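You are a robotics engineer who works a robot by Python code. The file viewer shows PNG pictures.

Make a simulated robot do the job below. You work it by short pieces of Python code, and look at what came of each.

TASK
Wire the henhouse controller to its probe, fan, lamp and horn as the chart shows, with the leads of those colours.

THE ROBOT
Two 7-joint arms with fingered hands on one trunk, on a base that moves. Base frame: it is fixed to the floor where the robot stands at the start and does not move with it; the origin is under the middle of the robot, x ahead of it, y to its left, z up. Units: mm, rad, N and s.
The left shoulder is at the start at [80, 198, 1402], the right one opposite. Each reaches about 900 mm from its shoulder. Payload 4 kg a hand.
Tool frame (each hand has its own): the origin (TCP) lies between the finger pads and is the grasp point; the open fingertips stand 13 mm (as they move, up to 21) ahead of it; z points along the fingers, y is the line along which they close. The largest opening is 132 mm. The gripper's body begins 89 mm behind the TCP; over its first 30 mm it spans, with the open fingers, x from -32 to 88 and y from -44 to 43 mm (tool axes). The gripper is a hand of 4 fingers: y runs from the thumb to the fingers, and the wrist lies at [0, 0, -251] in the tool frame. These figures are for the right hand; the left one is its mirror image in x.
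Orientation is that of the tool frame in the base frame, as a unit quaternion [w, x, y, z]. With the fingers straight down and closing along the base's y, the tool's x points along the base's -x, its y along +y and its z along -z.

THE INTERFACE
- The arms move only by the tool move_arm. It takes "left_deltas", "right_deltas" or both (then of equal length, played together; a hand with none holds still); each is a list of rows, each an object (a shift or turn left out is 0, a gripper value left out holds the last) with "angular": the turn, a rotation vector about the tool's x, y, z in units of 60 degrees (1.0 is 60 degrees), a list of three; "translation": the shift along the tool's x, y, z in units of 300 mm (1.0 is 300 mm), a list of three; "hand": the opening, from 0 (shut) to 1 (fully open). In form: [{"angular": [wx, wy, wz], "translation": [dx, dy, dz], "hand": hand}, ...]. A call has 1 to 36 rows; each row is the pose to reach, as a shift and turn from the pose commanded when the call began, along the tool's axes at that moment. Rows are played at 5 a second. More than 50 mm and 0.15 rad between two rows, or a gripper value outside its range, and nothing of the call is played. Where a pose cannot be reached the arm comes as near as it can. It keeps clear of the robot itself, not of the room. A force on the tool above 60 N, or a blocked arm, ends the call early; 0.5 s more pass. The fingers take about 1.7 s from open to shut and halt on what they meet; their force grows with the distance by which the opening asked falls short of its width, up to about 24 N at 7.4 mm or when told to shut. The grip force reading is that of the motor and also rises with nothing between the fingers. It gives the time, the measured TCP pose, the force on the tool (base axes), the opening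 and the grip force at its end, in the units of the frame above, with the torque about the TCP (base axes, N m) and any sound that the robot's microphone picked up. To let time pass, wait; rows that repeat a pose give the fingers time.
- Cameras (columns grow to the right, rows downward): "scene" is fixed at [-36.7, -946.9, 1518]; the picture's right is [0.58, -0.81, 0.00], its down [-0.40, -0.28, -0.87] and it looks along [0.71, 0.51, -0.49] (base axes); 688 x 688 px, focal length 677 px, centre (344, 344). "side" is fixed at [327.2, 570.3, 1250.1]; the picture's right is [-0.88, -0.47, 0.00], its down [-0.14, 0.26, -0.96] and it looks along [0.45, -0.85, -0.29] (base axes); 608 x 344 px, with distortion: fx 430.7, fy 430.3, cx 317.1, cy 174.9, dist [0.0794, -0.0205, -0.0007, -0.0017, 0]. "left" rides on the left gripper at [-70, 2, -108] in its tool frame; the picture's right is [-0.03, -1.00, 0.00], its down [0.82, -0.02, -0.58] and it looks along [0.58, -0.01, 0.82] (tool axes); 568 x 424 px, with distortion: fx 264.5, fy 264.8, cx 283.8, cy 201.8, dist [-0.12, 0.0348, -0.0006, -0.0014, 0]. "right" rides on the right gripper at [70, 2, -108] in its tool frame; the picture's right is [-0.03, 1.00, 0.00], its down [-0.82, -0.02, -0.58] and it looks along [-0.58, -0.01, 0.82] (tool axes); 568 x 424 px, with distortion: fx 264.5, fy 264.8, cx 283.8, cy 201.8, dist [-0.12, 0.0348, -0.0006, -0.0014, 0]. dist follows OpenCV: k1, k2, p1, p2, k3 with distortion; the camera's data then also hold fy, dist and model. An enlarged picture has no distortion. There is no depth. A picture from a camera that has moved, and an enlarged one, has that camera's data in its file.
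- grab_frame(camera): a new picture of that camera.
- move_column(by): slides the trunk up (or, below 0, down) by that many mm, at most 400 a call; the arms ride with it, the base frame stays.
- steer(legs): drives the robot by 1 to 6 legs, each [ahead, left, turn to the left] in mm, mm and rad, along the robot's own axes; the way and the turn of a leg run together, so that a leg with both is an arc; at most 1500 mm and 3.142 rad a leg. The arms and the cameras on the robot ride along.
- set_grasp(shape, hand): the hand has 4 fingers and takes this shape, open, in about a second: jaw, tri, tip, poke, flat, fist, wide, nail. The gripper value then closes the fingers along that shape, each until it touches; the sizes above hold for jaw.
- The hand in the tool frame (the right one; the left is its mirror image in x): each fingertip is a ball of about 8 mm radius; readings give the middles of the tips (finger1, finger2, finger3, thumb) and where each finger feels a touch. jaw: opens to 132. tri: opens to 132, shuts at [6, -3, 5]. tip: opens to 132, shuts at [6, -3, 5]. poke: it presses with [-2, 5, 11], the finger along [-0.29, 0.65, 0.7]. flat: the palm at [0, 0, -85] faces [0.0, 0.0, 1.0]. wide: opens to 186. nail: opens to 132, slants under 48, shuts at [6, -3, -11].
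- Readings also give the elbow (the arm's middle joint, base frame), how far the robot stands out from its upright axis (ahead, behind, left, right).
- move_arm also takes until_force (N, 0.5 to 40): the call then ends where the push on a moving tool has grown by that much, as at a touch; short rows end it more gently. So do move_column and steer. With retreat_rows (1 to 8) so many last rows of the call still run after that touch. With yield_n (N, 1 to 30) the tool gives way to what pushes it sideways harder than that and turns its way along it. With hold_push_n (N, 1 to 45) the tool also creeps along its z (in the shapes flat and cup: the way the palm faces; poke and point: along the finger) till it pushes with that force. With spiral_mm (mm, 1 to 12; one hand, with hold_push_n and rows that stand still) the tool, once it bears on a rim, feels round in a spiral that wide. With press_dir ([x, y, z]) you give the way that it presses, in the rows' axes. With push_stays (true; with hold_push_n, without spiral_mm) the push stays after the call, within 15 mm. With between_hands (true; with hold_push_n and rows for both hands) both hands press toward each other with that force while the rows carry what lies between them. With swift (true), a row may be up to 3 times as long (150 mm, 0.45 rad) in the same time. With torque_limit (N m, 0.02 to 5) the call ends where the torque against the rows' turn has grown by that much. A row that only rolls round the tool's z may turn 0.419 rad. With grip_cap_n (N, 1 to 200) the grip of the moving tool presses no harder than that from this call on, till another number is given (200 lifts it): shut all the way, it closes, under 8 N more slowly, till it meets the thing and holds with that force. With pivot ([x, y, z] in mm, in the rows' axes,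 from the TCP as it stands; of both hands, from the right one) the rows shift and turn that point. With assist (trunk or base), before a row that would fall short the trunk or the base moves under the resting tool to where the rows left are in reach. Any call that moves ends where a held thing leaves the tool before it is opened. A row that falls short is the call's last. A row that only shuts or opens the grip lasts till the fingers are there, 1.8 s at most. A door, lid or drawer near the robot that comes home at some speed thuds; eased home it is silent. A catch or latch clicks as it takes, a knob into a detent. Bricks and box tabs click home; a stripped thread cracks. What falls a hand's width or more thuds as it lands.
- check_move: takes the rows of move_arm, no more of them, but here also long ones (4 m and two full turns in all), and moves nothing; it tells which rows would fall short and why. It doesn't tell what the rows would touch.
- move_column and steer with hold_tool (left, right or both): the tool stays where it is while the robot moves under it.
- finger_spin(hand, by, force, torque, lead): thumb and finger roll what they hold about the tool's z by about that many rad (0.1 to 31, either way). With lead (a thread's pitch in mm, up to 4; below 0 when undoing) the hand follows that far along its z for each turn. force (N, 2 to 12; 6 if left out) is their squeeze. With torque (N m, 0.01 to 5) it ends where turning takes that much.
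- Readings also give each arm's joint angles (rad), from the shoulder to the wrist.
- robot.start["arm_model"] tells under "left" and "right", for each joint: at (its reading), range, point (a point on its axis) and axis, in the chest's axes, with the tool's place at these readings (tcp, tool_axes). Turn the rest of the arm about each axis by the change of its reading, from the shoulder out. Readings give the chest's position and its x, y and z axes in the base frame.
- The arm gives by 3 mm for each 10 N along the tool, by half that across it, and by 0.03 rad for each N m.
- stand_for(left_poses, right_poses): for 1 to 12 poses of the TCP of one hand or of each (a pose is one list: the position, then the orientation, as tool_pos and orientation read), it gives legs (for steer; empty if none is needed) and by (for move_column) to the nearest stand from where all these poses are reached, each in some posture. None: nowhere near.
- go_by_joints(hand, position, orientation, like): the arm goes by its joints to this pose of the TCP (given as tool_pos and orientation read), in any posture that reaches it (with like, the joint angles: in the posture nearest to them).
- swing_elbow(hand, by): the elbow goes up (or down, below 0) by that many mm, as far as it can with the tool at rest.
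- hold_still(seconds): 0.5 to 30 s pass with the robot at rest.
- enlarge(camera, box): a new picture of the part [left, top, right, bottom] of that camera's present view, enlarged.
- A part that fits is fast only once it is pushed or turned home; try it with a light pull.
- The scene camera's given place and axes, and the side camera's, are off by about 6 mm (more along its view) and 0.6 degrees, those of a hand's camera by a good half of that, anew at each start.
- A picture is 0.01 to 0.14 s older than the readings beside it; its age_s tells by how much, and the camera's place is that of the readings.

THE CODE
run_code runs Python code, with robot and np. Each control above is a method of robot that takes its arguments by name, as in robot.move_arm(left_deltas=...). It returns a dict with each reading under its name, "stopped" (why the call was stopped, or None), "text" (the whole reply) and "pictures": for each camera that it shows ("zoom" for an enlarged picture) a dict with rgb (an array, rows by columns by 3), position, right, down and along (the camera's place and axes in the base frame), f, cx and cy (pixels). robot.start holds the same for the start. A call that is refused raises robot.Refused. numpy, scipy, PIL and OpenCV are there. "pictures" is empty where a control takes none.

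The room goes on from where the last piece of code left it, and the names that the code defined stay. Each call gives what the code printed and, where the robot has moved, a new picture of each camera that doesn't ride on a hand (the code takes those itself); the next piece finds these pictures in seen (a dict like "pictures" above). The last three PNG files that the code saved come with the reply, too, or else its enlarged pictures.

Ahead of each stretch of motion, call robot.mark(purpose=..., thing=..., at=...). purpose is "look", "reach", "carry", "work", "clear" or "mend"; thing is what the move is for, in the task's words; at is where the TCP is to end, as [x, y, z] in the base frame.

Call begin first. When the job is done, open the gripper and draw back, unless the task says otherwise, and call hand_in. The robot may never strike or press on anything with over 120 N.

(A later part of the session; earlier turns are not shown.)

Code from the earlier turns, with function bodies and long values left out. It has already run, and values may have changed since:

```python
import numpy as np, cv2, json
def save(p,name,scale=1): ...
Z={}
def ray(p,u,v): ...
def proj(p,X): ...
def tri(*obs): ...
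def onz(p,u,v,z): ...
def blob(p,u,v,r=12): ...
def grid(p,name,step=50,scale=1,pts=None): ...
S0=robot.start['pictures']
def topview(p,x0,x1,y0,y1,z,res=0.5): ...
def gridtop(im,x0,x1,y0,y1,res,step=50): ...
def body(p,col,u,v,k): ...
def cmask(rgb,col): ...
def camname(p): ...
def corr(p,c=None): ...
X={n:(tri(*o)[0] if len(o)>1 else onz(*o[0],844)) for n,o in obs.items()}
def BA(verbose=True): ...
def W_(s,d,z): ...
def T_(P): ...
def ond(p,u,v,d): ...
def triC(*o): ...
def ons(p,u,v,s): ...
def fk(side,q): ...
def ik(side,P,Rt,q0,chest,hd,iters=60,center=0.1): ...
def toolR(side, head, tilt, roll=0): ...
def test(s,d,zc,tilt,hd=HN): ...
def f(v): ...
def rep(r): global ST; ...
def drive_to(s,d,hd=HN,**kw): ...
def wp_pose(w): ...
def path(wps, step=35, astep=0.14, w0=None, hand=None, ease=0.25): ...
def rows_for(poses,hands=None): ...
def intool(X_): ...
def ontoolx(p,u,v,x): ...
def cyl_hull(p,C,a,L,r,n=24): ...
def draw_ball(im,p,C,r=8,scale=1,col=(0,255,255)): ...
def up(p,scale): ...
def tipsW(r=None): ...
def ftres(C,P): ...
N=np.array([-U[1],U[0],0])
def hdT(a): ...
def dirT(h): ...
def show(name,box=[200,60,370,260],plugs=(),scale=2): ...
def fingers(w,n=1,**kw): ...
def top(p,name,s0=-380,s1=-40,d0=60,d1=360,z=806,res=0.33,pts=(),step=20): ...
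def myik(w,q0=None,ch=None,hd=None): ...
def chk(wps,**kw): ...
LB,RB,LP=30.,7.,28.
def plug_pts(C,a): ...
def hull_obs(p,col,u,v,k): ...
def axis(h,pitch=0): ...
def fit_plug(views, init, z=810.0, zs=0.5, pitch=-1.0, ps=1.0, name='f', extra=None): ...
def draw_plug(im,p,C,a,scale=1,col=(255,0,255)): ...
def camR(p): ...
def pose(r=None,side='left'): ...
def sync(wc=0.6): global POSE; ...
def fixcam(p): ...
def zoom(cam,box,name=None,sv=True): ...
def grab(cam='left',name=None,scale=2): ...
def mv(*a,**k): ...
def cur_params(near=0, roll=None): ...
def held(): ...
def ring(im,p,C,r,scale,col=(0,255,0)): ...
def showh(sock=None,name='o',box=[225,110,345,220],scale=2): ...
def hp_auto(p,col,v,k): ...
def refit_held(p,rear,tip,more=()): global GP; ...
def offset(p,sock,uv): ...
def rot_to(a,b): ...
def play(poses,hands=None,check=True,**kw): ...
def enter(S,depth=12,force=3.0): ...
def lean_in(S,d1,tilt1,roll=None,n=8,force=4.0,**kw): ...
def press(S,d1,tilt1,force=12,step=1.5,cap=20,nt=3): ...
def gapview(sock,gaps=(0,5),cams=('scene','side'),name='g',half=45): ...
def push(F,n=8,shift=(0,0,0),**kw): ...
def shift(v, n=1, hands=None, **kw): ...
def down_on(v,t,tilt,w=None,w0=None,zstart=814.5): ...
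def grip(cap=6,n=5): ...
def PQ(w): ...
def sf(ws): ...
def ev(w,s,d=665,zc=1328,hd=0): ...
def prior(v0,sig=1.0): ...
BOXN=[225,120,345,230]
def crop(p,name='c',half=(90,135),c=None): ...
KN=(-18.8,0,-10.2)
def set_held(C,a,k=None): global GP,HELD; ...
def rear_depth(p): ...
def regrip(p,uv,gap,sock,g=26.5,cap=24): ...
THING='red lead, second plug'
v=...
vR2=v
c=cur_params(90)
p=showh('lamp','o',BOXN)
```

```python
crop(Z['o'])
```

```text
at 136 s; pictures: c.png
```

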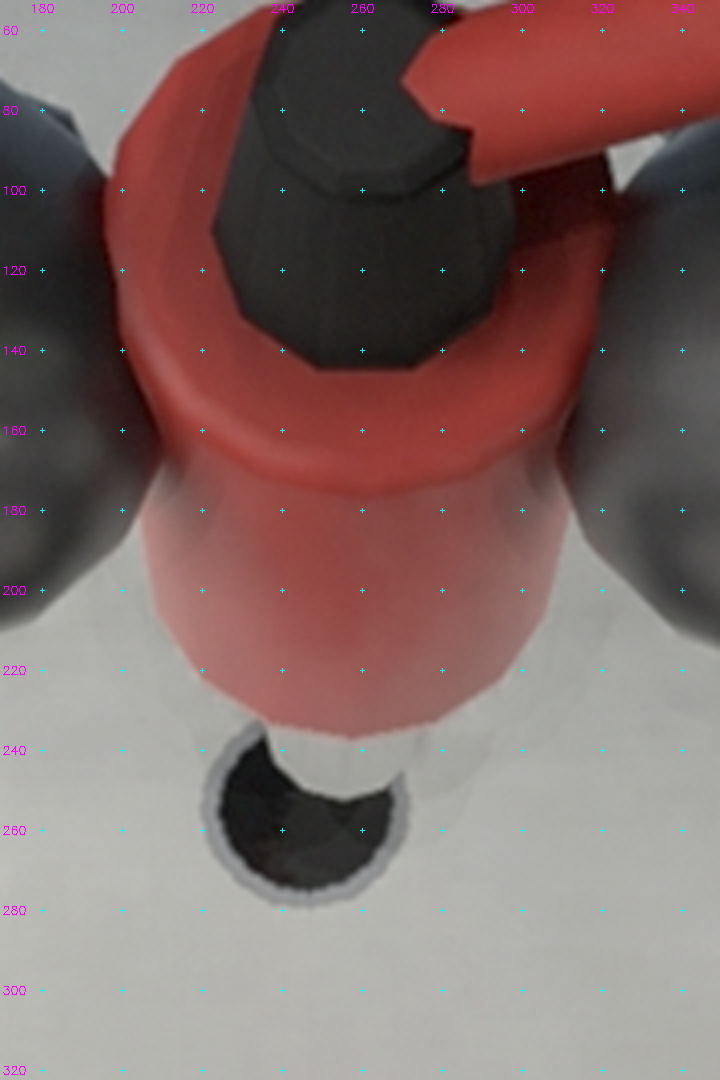

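```python
p=Z['o']
refit_held(p,np.array([260.5,112.5]),np.array([255.5,233.7]))
S=offset(p,'lamp',(246,254));SK=S
robot.mark(purpose='work',thing='red plug into the lamp',at=wp_pose([S[0],25,S[2],0,72,12])[0].tolist())
r=enter(S,depth=11.5)
sync();p=showh('lamp','o',BOXN)
```

```text
refit [-0.04 -0.21 -0.59 -0.56 -0.88]
held [-19.06   0.15  -9.96] [0.69 0.01 0.73] g 25.1 lean 46.7
socket seen [552.55  -0.   845.28] map [552.09  -0.3  845.37] tip [550.9   11.47 845.18] plug heading,pitch -0.6 -0.9
t 138.1 stop: stopped in row 8 (left hand): the force on the tool changed by as much as was asked; the commanded pose now lies on the row's line, as far along as the tool got | tcp [ 738.6 -838.9  851.2] T [553.17  24.98 851.2 ] | F(s,in,z) [-0.61 -0.61 -0.1 ] w 5.1 gf 4.0 q [-0.646, 0.367, 0.297, 0.892, 2.039, 1.332, 2.22]
   > left_touch: [[-18.9, 7.2, -10.0], -, -, [-18.1, -6.7, -10.5]]
   > left joints allow a turn about the tool's z of: [5.411, -0.698]
   > stopped in row 8 (left hand): the force on the tool changed by as much as was asked; the commanded pose now lies on the row's line, as far along as the tool got
   pinch [552.93  45.3  844.17   0.65  46.71   5.05] torque [0.01, 0.02, -0.01] tips [[-17.1, 13.0, -11.6], [18.7, 6.5, -12.1], [17.8, -5.9, -12.2], [-17.3, -12.2, -11.8]]
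at 138 s; pictures: scene, side, o.png
```

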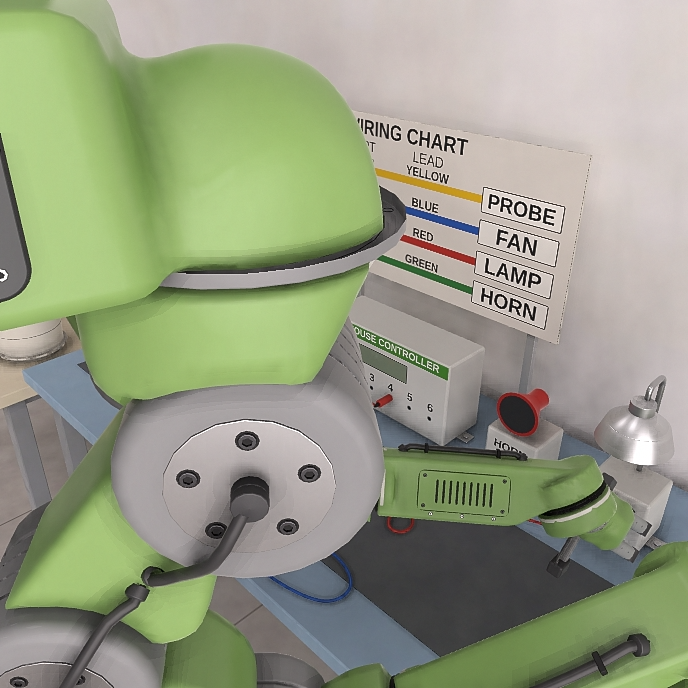

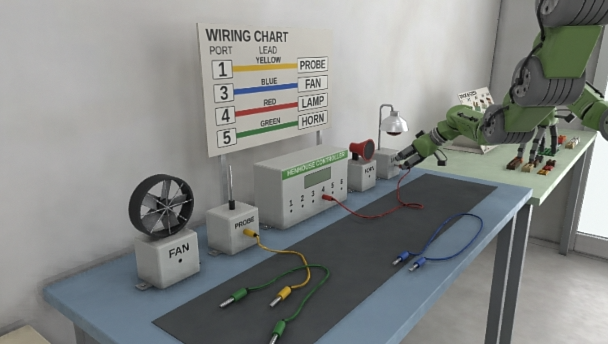

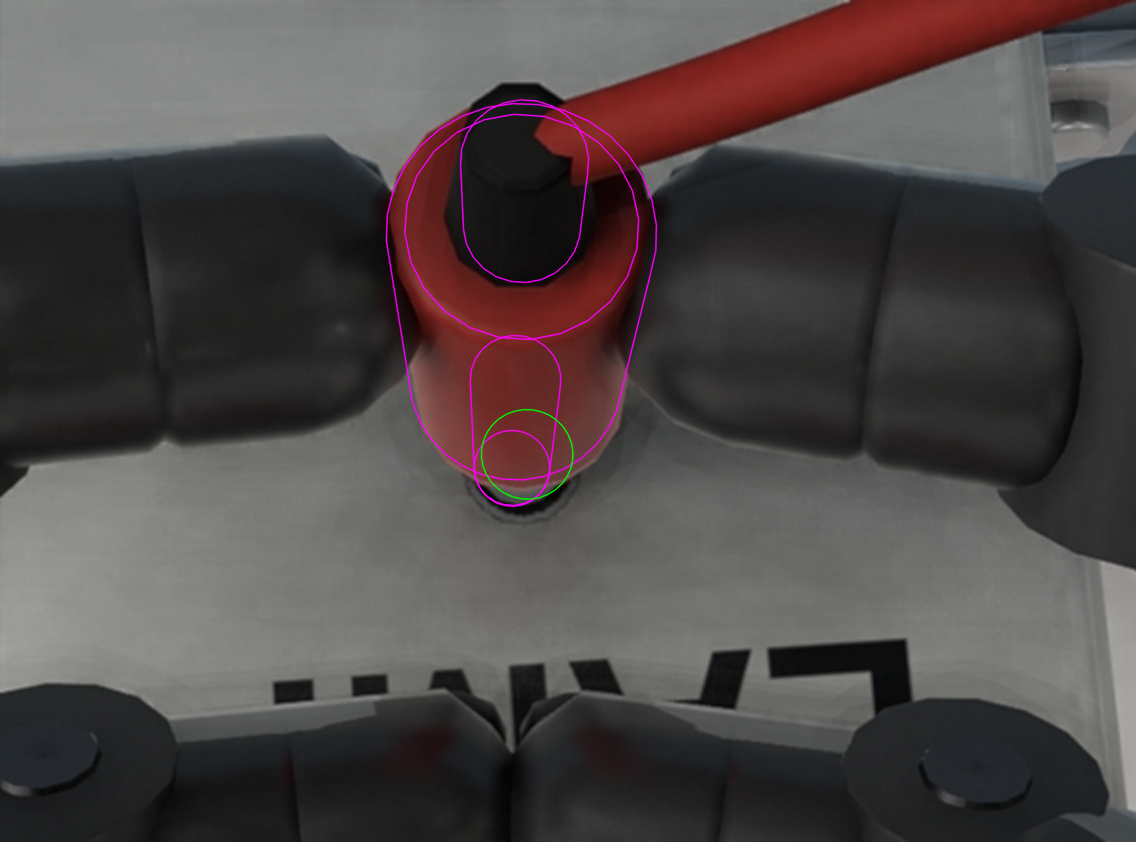

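```python
print(cur_params(0))
r=lean_in([S[0],0,845.5],45.0,71,roll=10,n=7,force=6)
sync();print(cur_params(0));p=show('o',BOXN)
gapview('lamp',gaps=(0,20),cams=('side',))
```

```text
[553.18  45.51 845.05   0.65  46.72   5.05]
t 140.0 stop: None | tcp [ 733.9 -840.2  858.9] T [555.24  29.39 858.9 ] | F(s,in,z) [-0.31 -0.56  0.  ] w 5.1 gf 2.7 q [-0.747, 0.38, 0.119, 0.838, 1.484, 1.185, 2.71]
   > left_touch: [[-19.4, 6.1, -10.9], -, -, [-18.4, -7.1, -10.1]]
   > left joints allow a turn about the tool's z of: [5.934, -0.175]
   pinch [553.06  44.99 844.26   0.89  71.21  10.  ] torque [-0.01, 0.04, 0.03] tips [[-17.1, 13.0, -11.6], [18.7, 6.5, -12.1], [17.8, -5.9, -12.2], [-17.5, -12.4, -10.9]]
[553.    45.5  844.71   0.98  71.17  10.01]
at 140 s; pictures: scene, side, o.png, g.png
```

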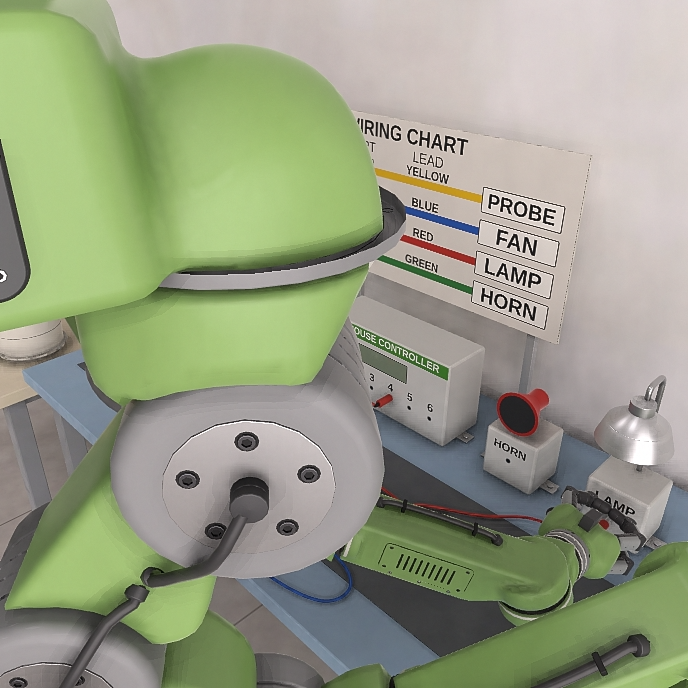

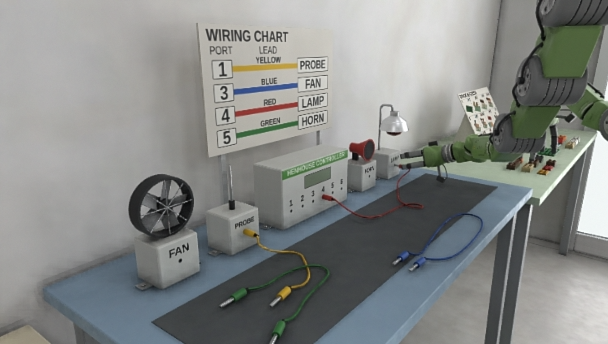

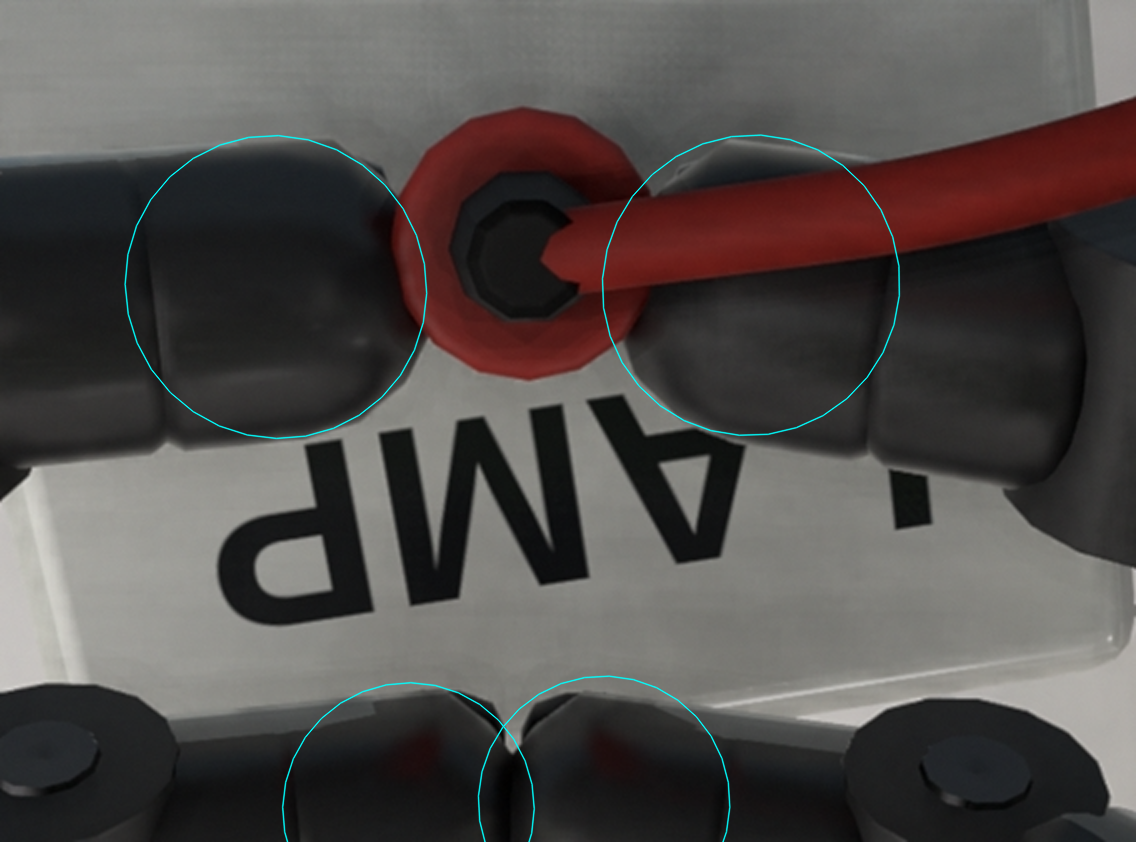

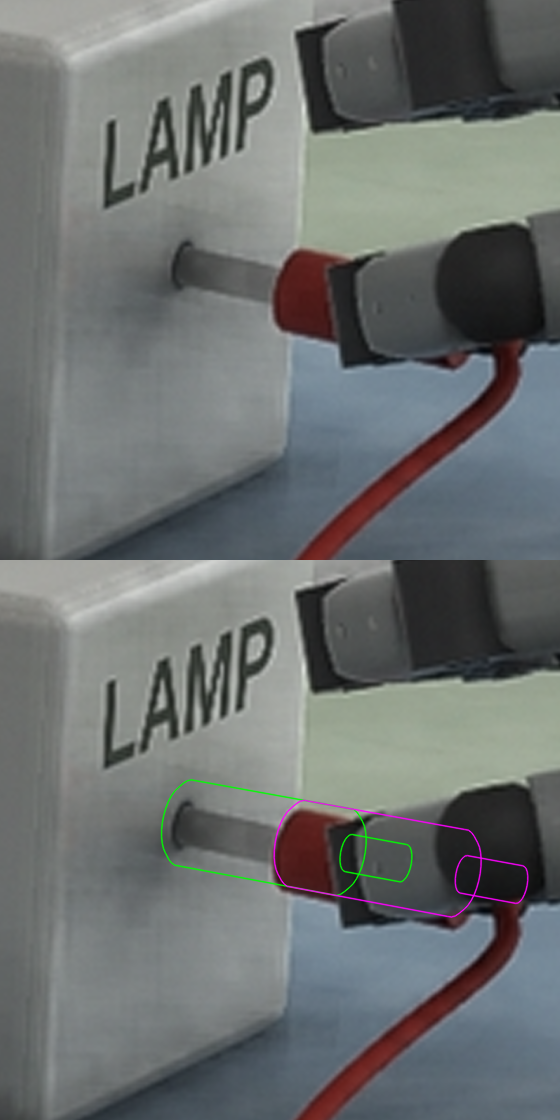

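```python
p=Z['o'];P,Rm=pose()
Rr=ond(p,262.5,121.8,20.3+LB);print('rear',T_(Rr),'tool',Rm.T@(Rr-P))
a=(W_(*S)-Rr);a/=np.linalg.norm(a);at=Rm.T@a;c=Rm.T@(Rr-P)
for k in ([-18,0,-11],KN):
    e=np.array(k)-c;print(k,'along',e@at,'off',e-(e@at)*at)
print(np.degrees(np.arcsin(a[2])))
```

```text
rear [552.61  50.3  843.66] tool [-21.67  -0.12 -14.14]
[-18, 0, -11] along 4.237115856344402 off [ 2.16  0.08 -0.82]
(-18.8, 0, -10.2) along 4.700729428451406 off [ 1.2   0.08 -0.46]
1.8469123508236431
at 140 s; pictures: none, as the robot has not moved
```

```python
fingers(0,n=3,grip_cap_n=24)
sync();print(cur_params(0));p=show('o',BOXN)
```

```text
t 140.8 stop: None | tcp [ 734.  -840.3  858.8] T [555.33  29.27 858.8 ] | F(s,in,z) [0.34 0.36 0.5 ] w 4.3 gf 10.5 q [-0.747, 0.38, 0.119, 0.838, 1.485, 1.185, 2.71]
   > left_touch: [[-18.5, 7.3, -7.7], -, -, [-19.0, -7.2, -10.2]]
   > left joints allow a turn about the tool's z of: [5.934, -0.175]
   tips [[-17.1, 13.0, -11.6], [18.1, 5.2, -11.7], [17.8, -5.9, -12.2], [-19.3, -11.5, -11.0]]
[553.12  45.37 844.58   0.93  71.16   9.97]
at 141 s; pictures: scene, side, o.png
```

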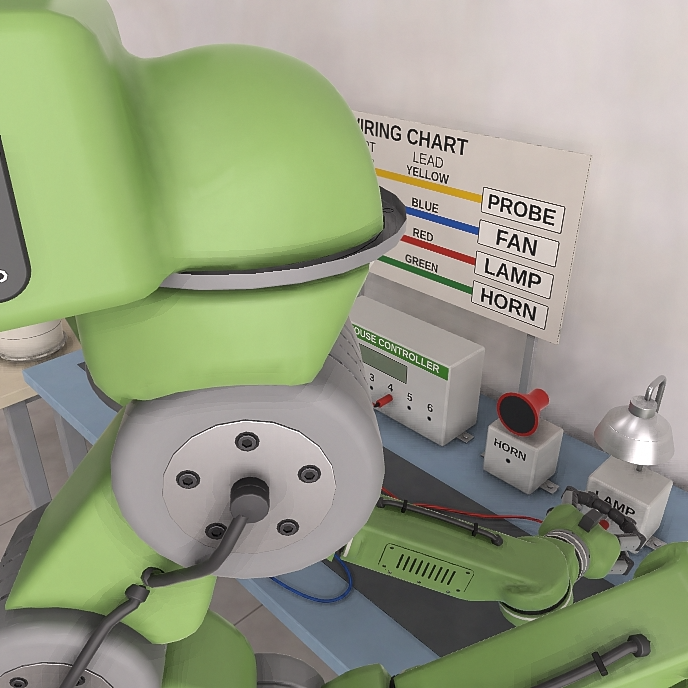

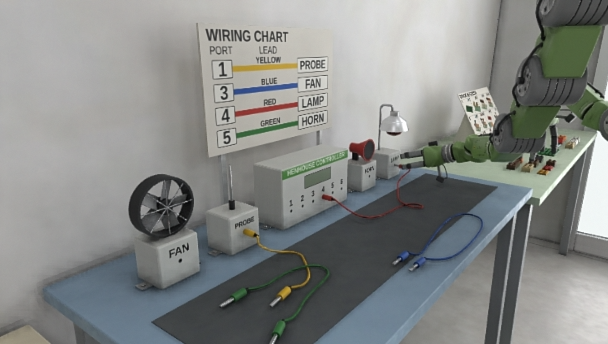

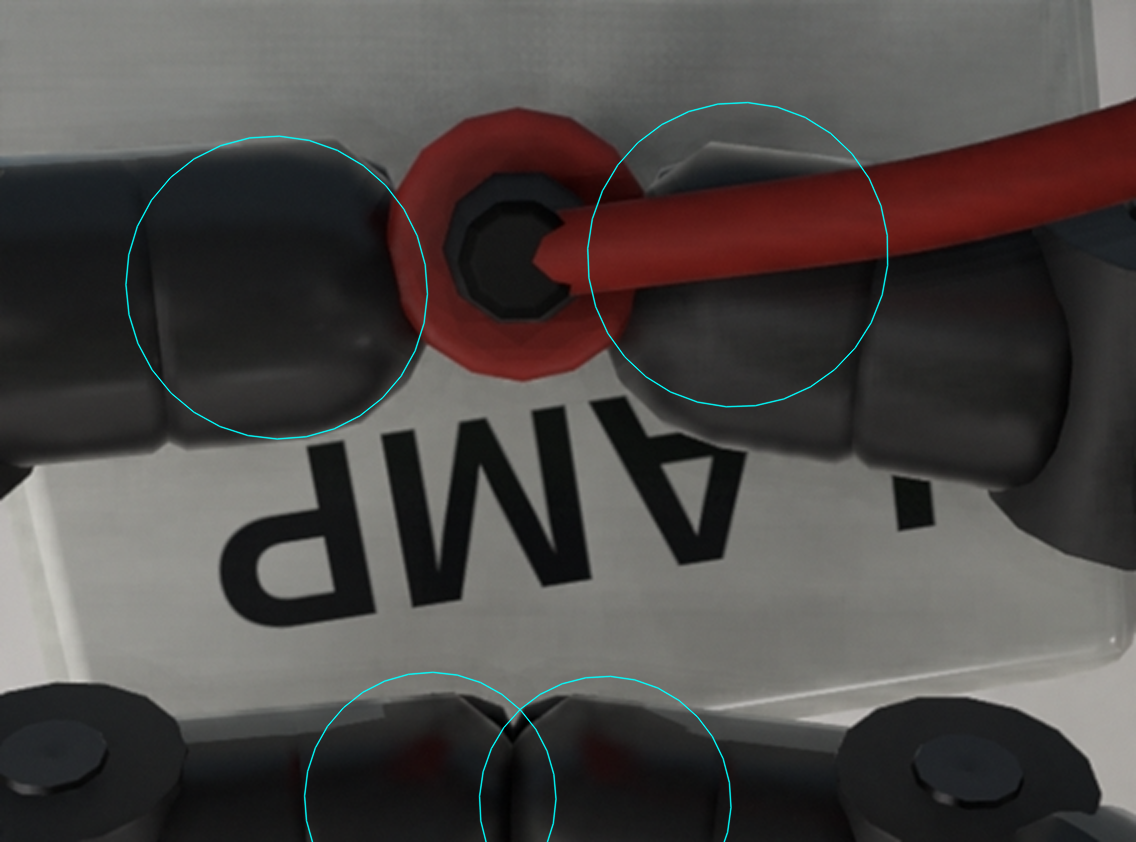

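```python
r=push(20,16,shift=(-0.4,0,1.5))
print(r.get('heard'))
sync();print(cur_params(0));p=show('o',BOXN)
gapview('lamp',gaps=(0,5),cams=('side',))
```

```text
t 144.3 stop: None | tcp [ 755.1 -843.6  858.9] T [555.02   7.92 858.9 ] | F(s,in,z) [  1.22 -16.02   3.1 ] w 4.6 gf 23.6 q [-0.705, 0.461, 0.082, 0.759, 1.485, 1.126, 2.747]
   > left_touch: [[-19.2, 7.1, -6.7], -, -, [-19.3, -7.2, -7.3]]
   > left joints allow a turn about the tool's z of: [5.934, -0.175]
   > heard: snap
   pinch [552.71  23.59 844.36   0.72  70.91  10.37] torque [0.08, 0.28, 0.04] tips [[-18.0, 12.9, -11.9], [18.6, 4.8, -12.8], [18.5, -4.6, -12.8], [-19.4, -11.8, -11.6]]
snap
[553.79  23.29 844.95   0.72  70.9   10.44]
at 144 s; pictures: scene, side, o.png, g.png
```

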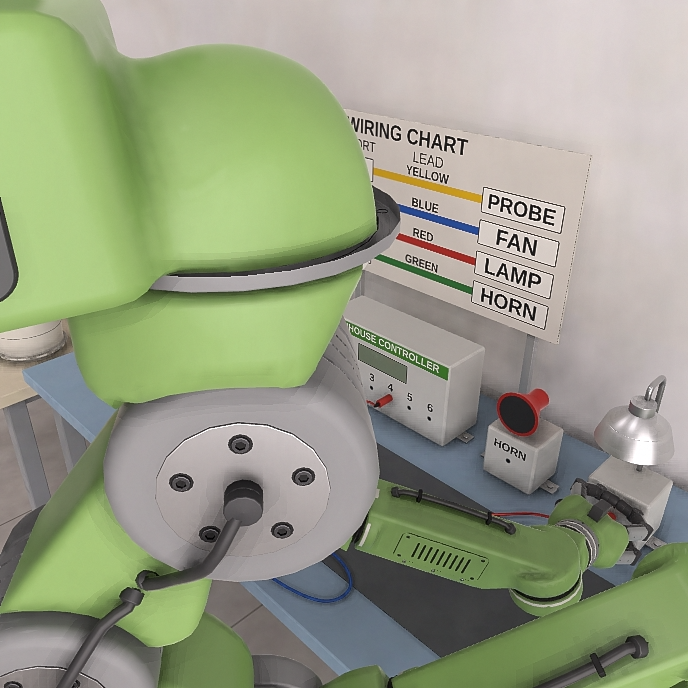

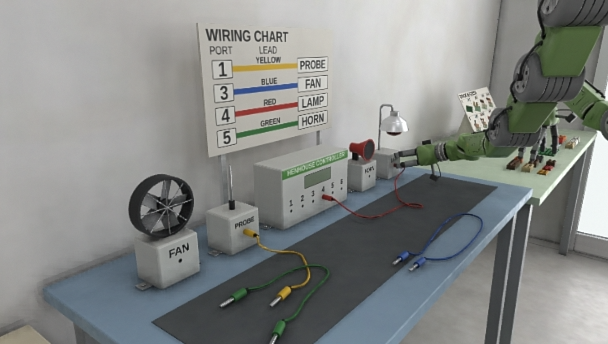

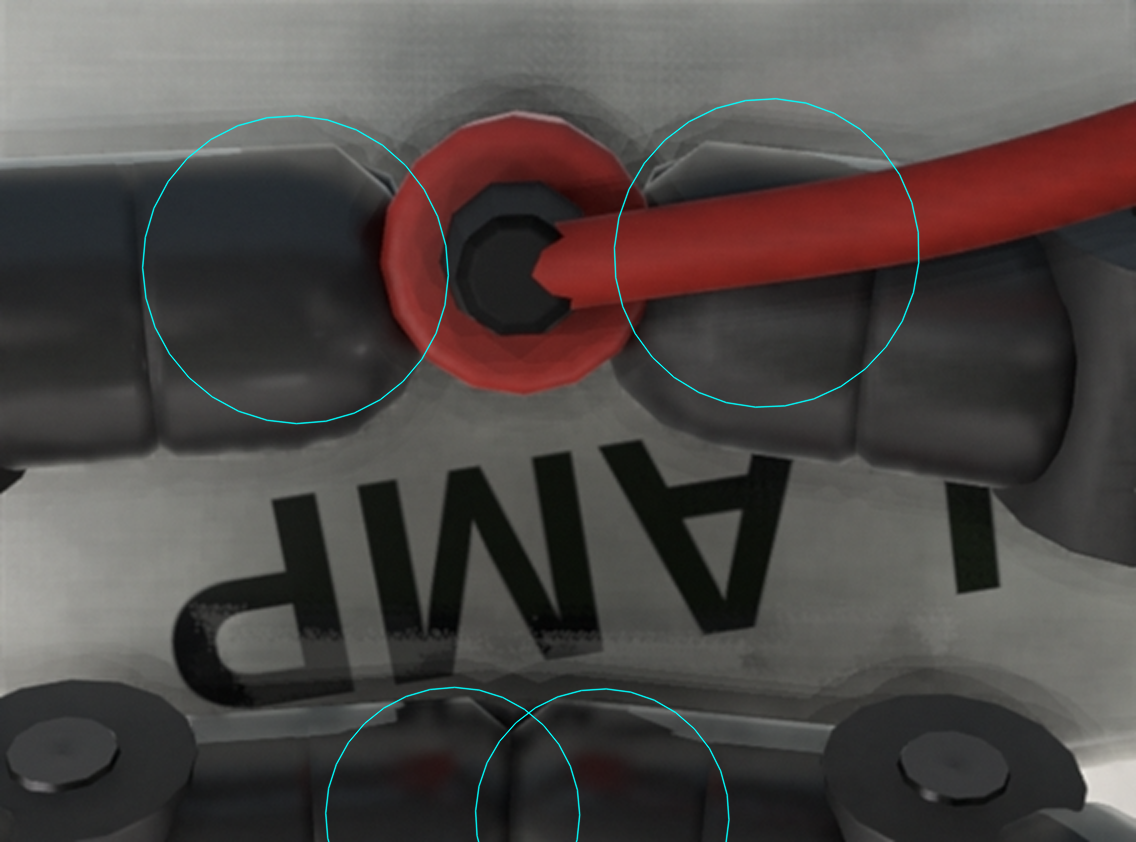

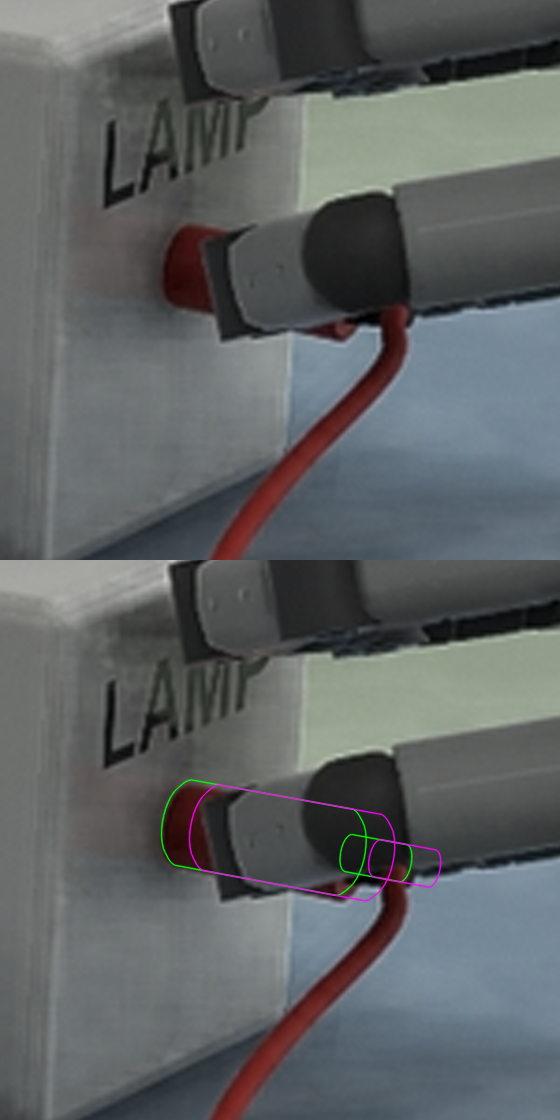

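```python
P,Rm=pose()
robot.mark(purpose='work',thing='red plug in the lamp',at=(P-N*2).tolist())
r=shift((0,15,-0.5),4)
gapview('lamp',gaps=(0,5),cams=('side',))
q=corr(S0['side']);c=proj(q,W_(-302.7,136,810));print(c)
p=zoom('side',[c[0]-51,c[1]-29,c[0]+51,c[1]+29],'g1s',False)
vG1=fit_plug([(p,hp_auto(p,'G',(-302.7,136),36),{},1)],(-302.7,136,91),pitch=-1,extra=prior((-302.7,136,91),2))
```

```text
t 145.6 stop: None | tcp [ 751.1 -843.   862.3] T [555.1   11.96 862.3 ] | F(s,in,z) [0.99 9.   1.5 ] w 1.7 gf 22.8 q [-0.719, 0.428, 0.098, 0.796, 1.473, 1.147, 2.74]
   > left_touch: [[-18.8, 7.1, -6.1], -, -, [-20.3, -6.5, -8.5]]
   > left joints allow a turn about the tool's z of: [5.934, -0.175]
   pinch [552.89  27.49 847.58   0.98  71.53  10.12] torque [-0.01, -0.09, -0.05] tips [[-17.4, 12.9, -9.5], [18.6, 6.2, -12.4], [18.5, -4.6, -12.8], [-18.5, -11.2, -9.8]]
[238.91 294.56]
plug [-303.46  136.48  810.04   86.85   -2.09] cost 20.0
at 146 s; pictures: scene, side, g.png, f.png
```

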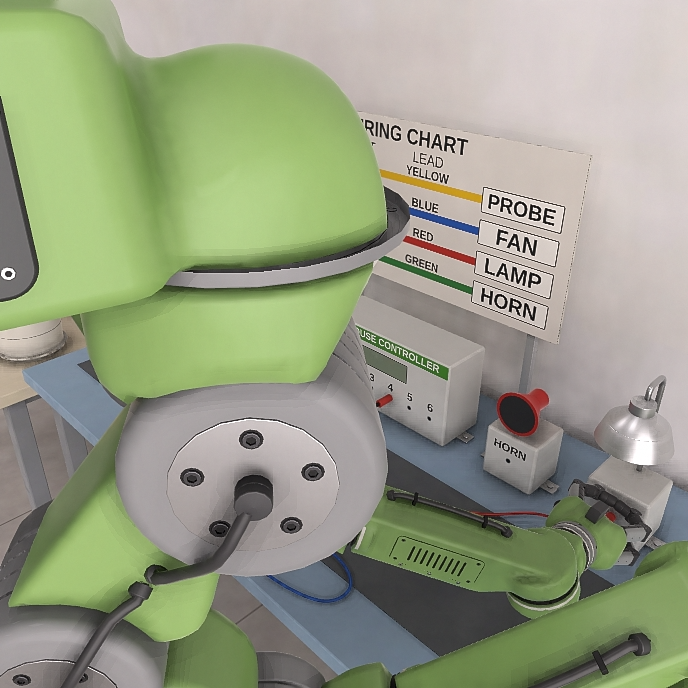

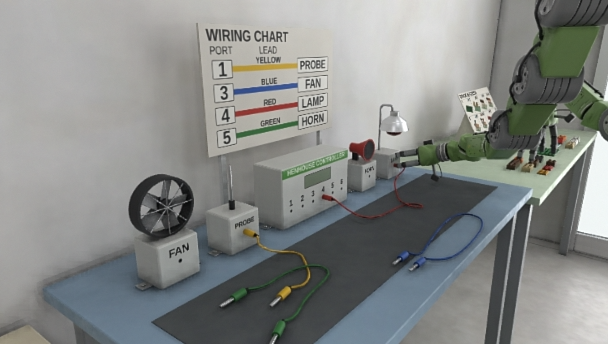

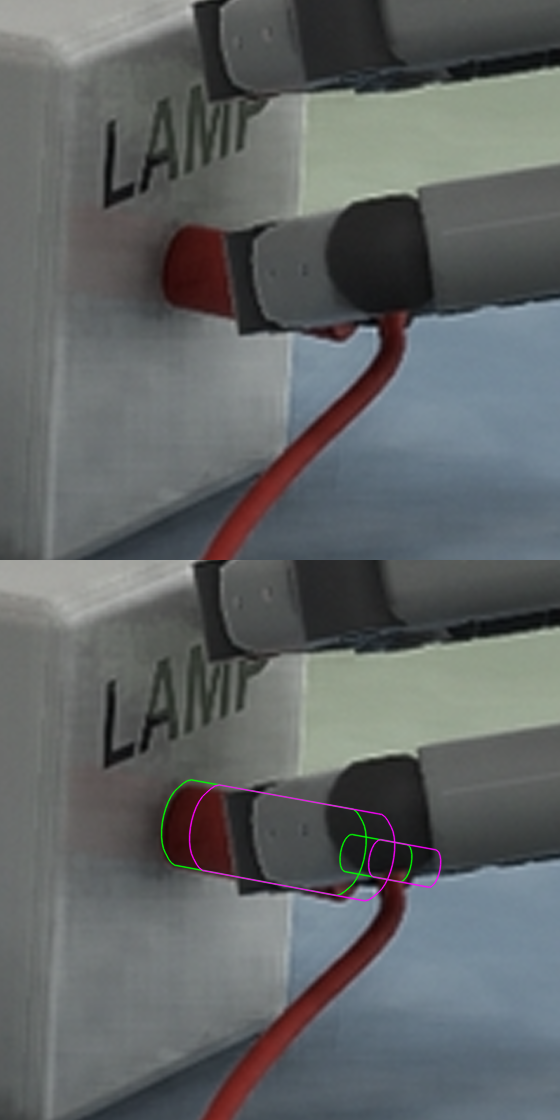

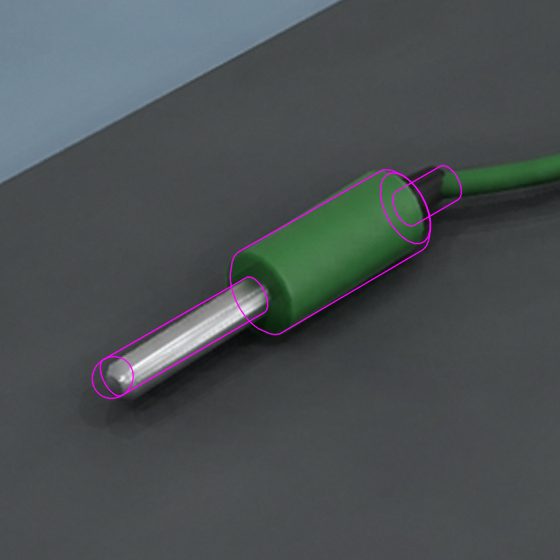

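```python
robot.mark(purpose='clear',thing='red plug in the lamp',at=wp_pose([520,115,892,5,52,2])[0].tolist())
fingers(23,grip_cap_n=6)
THING='green lead, first plug'
wps=[[552,40,870,0,65,9],[545,78,886,1,57,5],[480,140,900,10,50,0],[150,175,915,52,46,0],[-200,150,890,85,46,0],[-280,136.3,855,90,46,0],[-287,136.3,838,90.5,46,0]]
sync();chk(wps,step=45,astep=0.13)
robot.mark(purpose='reach',thing=THING,at=wp_pose(wps[-1])[0].tolist())
mv(wps,hand=(23/132,21/132),step=45,astep=0.13)
sync();p=show('pre',[150,0,420,220],plugs=[(W_(-302.7,136,810),axis(91,-1))])
```

```text
t 148.3 stop: None | tcp [ 751.4 -842.7  862.7] T [554.75  11.72 862.7 ] | F(s,in,z) [-0.2  -0.03  0.6 ] w 23.1 gf 0.0 q [-0.716, 0.433, 0.094, 0.791, 1.475, 1.143, 2.74]
   > left joints allow a turn about the tool's z of: [5.934, -0.175]
   tips [[-18.2, 19.2, -10.6], [18.0, 18.9, -11.6], [18.2, -19.0, -10.1], [-18.9, -20.0, -11.8]]
24 every row is in reach
t 154.3 stop: None | tcp [773.   27.  842.3] T [-306.1   137.31  842.3 ] | F(s,in,z) [-0.11 -0.53  0.  ] w 22.5 gf 0.1 q [0.904, 0.426, 0.197, 0.918, 2.098, 1.274, 2.299]
   > left joints allow a turn about the tool's z of: [5.585, -0.698]
   pinch [-285.68  137.13  835.57   90.15   45.83    0.26] rows 24
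at 154 s; pictures: scene, side, pre.png
```

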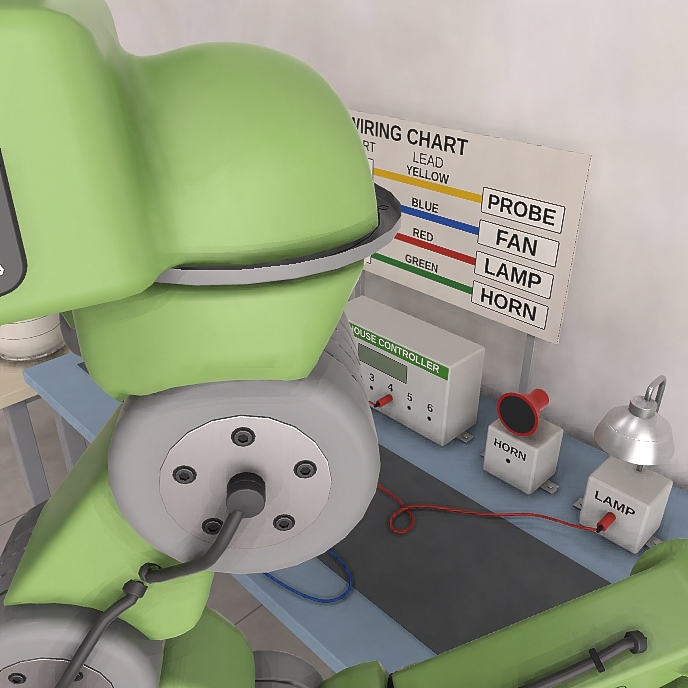

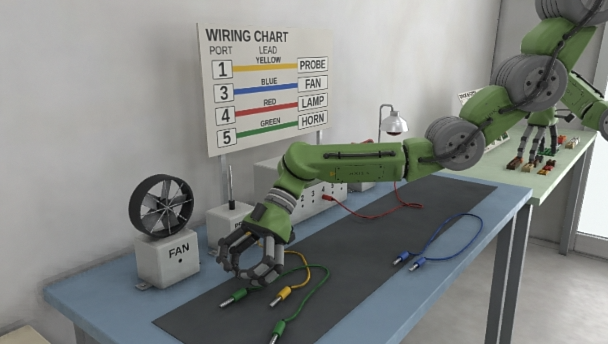

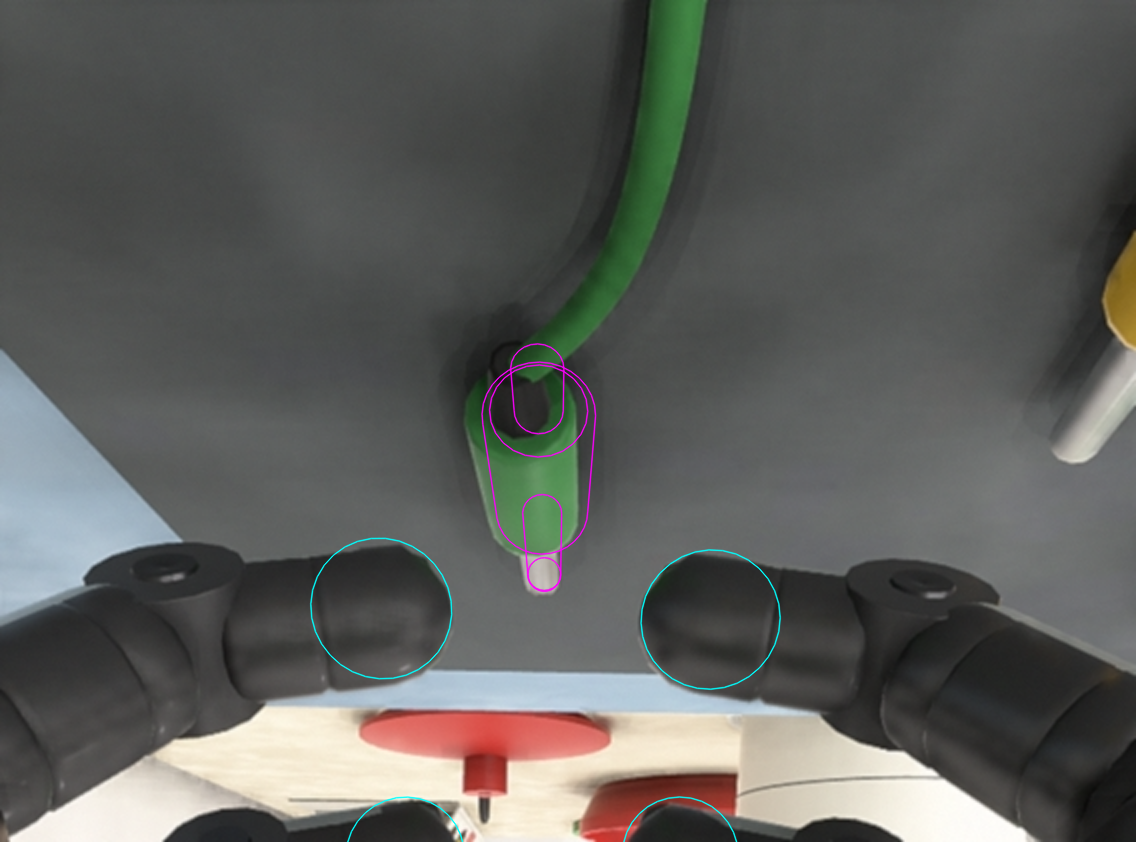

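```python
p=Z['pre']
v=fit_plug([(p,None,{'rear':np.array([260.5,204.]),'tip':np.array([270.5,289.])},1)],(-302.7,136,91),pitch=-1,ps=0.7,zs=0.3,extra=prior((-302.7,136,91),1.5))
vG1=v
GP=np.array([-18.,0,-11])
down_on(v,-11,46,w=21)
p=show('o',BOXN,plugs=[(W_(*v[:3]),axis(v[3],v[4]))])
```

```text
plug [-302.78  134.39  810.04   92.64   -0.23] cost 0.7
t 157.0 stop: stopped in row 9 (left hand): the force on the tool changed by as much as was asked; the commanded pose now lies on the row's line, as far along as the tool got | tcp [775.8  35.2 815.6] T [-314.66  135.93  815.6 ] | F(s,in,z) [-0.57 -0.2   0.5 ] w 22.1 gf 0.1 q [0.904, 0.552, 0.093, 0.766, 2.059, 1.19, 2.466]
   > left_touch: [[-22.8, 13.7, -2.7], -, -, -]
   > left joints allow a turn about the tool's z of: [5.76, -0.524]
   > stopped in row 9 (left hand): the force on the tool changed by as much as was asked; the commanded pose now lies on the row's line, as far along as the tool got
   pinch [-294.28  135.    810.23   92.67   46.18    0.19] torque [-0.04, -0.02, 0.0] tips [[-17.8, 18.6, -10.8], [18.0, 18.9, -11.6], [18.2, -19.0, -10.1], [-17.8, -18.8, -10.7]]
at [-293.7   135.02  810.74   92.68   46.12    0.17] along -9.0 across 1.1
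at 157 s; pictures: scene, side, f.png, o.png
```

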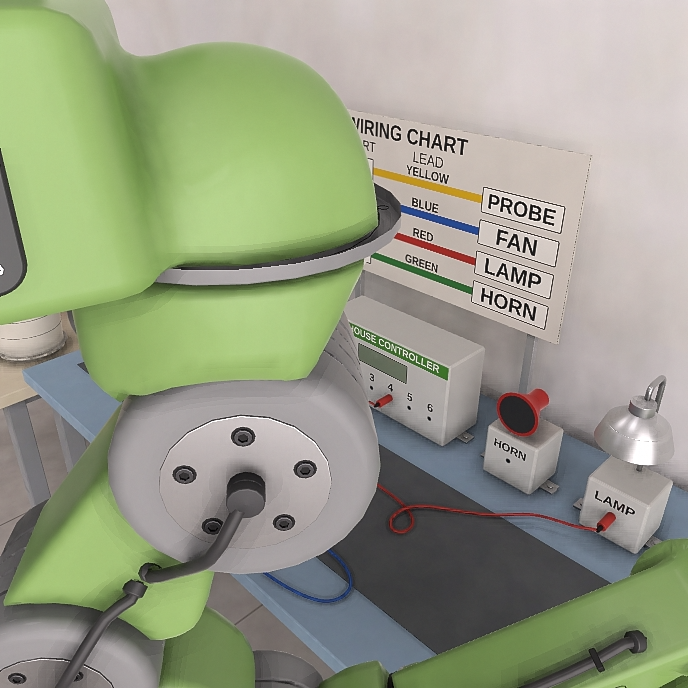

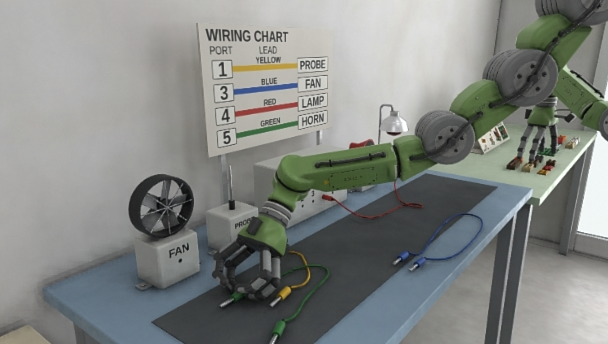

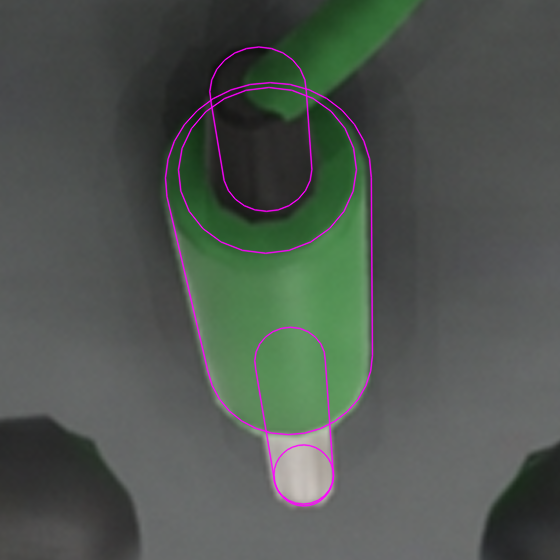

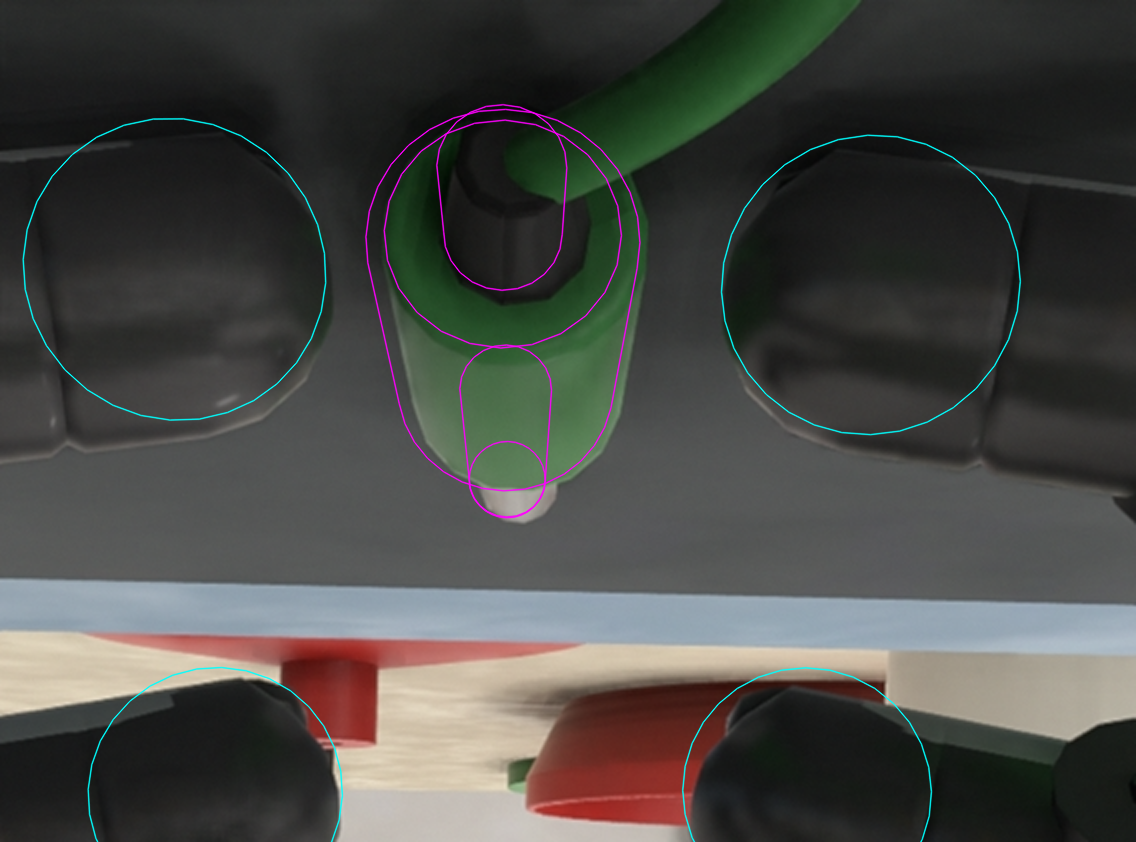

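```python
grip(6)
sync();c=cur_params(90)
Cc=np.array(c[:3])+10.3*dirT(c[3]);set_held(W_(Cc[0],Cc[1],c[2]-1.0),axis(c[3],0))
sH=T_(X['horn'])
robot.mark(purpose='carry',thing='green plug to the horn',at=wp_pose([sH[0],67,846,0,46,5])[0].tolist())
wps=[[c[0]+2,c[1]+1,836,c[3],46,0],[-240,165,880,88,46,0],[-80,232,892,72,46,0],[120,242,885,48,46,0],[265,222,880,25,46,0],[360,140,870,6,46,3],[380,88,852,1,46,5],[sH[0]+1.5,67,846,0,46,5]]
mv(wps,step=33,astep=0.12)
sync()
p=showh('horn','o',BOXN);crop(p)
top(grab('side'),'t',-380,600,0,420,res=0.8,step=40);
```

```text
t 158.5 stop: None | tcp [774.2  33.9 816.7] T [-313.11  137.29  816.7 ] | F(s,in,z) [ 0.21 -0.06  0.7 ] w 5.7 gf 2.9 q [0.906, 0.548, 0.094, 0.77, 2.059, 1.192, 2.464]
   > left_touch: [[-19.3, 6.1, -10.2], -, -, [-20.2, -7.7, -8.9]]
   > left joints allow a turn about the tool's z of: [5.76, -0.524]
   tips [[-17.6, 12.5, -11.2], [18.2, 6.3, -10.8], [17.9, -6.2, -11.0], [-18.2, -14.2, -11.0]]
held [-18.71   0.   -10.29] [0.69 0.   0.72] g 25.3 lean 46.2
left hand would fall short: row 14, 15, 16, 17, 18, 19, 20, 21, 22, 23, 24, 25 (row 14: the arm would meet the robot's body; short by 29.0 mm and 0.07 rad; another posture of the arm reaches the last pose; with assist the robot looks for a place from which the rows are in reach)
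left fingertips at the last pose, as now bent (base frame): [[726.0, -677.0, 849.0], [751.0, -677.0, 875.0], [753.0, -665.0, 876.0], [730.0, -651.0, 851.0]]
Traceback (most recent call last):
  File "code90", line 8, in <module>
    mv(wps,step=33,astep=0.12)
    ~~^^^^^^^^^^^^^^^^^^^^^^^^
  File "code32", line 33, in mv
    return _mv(*a,**k)
  File "code20", line 11, in mv
    print(t);raise RuntimeError('not in reach')
             ^^^^^^^^^^^^^^^^^^^^^^^^^^^^^^^^^^
RuntimeError: not in reach
at 159 s; pictures: scene, side
```

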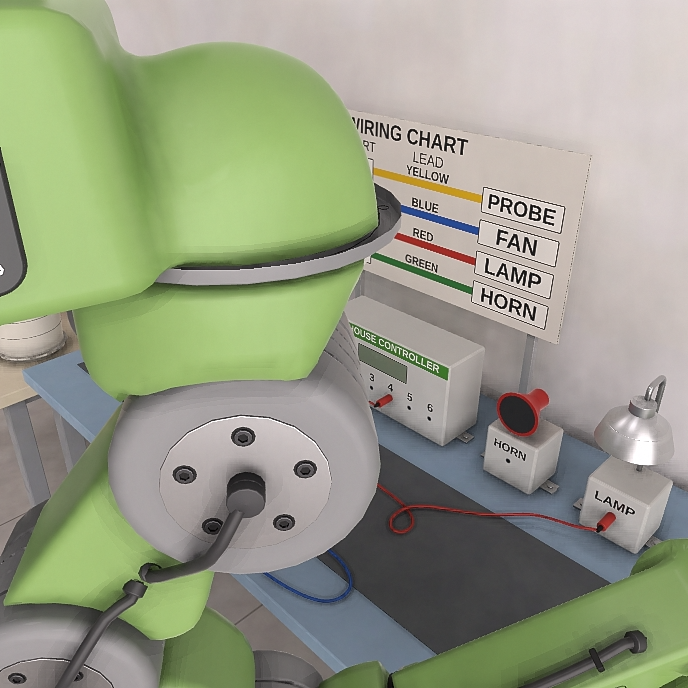

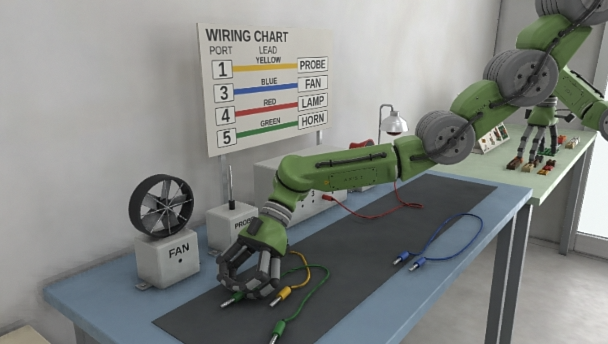

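```python
sync();c=cur_params(90)
end=[[380,88,852,1,46,5],[sH[0]+1.5,67,846,0,46,5]]
st=[[c[0]+2,c[1]+1,836,c[3],46,0]]
opts={
'a':[[-240,165,880,88,46,0],[-80,220,892,80,46,0],[120,225,885,65,46,0],[265,205,880,42,46,0],[360,140,870,12,46,3]],
'b':[[-240,165,880,88,46,0],[-80,210,892,72,46,0],[120,210,885,48,46,0],[265,190,880,28,46,0],[360,135,870,8,46,3]],
'c':[[-240,165,880,88,46,0],[-80,225,892,72,40,0],[120,230,885,48,36,0],[265,205,880,25,36,0],[360,140,870,6,42,3]],
'd':[[-240,165,880,88,46,0],[-80,200,892,75,46,0],[120,200,885,55,46,0],[265,175,880,35,46,0],[360,125,870,10,46,3]],
}
for k,o in opts.items():
    print(k);chk(st+o+end,step=33,astep=0.12)
```

```text
a
27 every row is in reach
b
26 every row is in reach
c
27 every row is in reach
d
26 every row is in reach
at 159 s; pictures: scene, side
```

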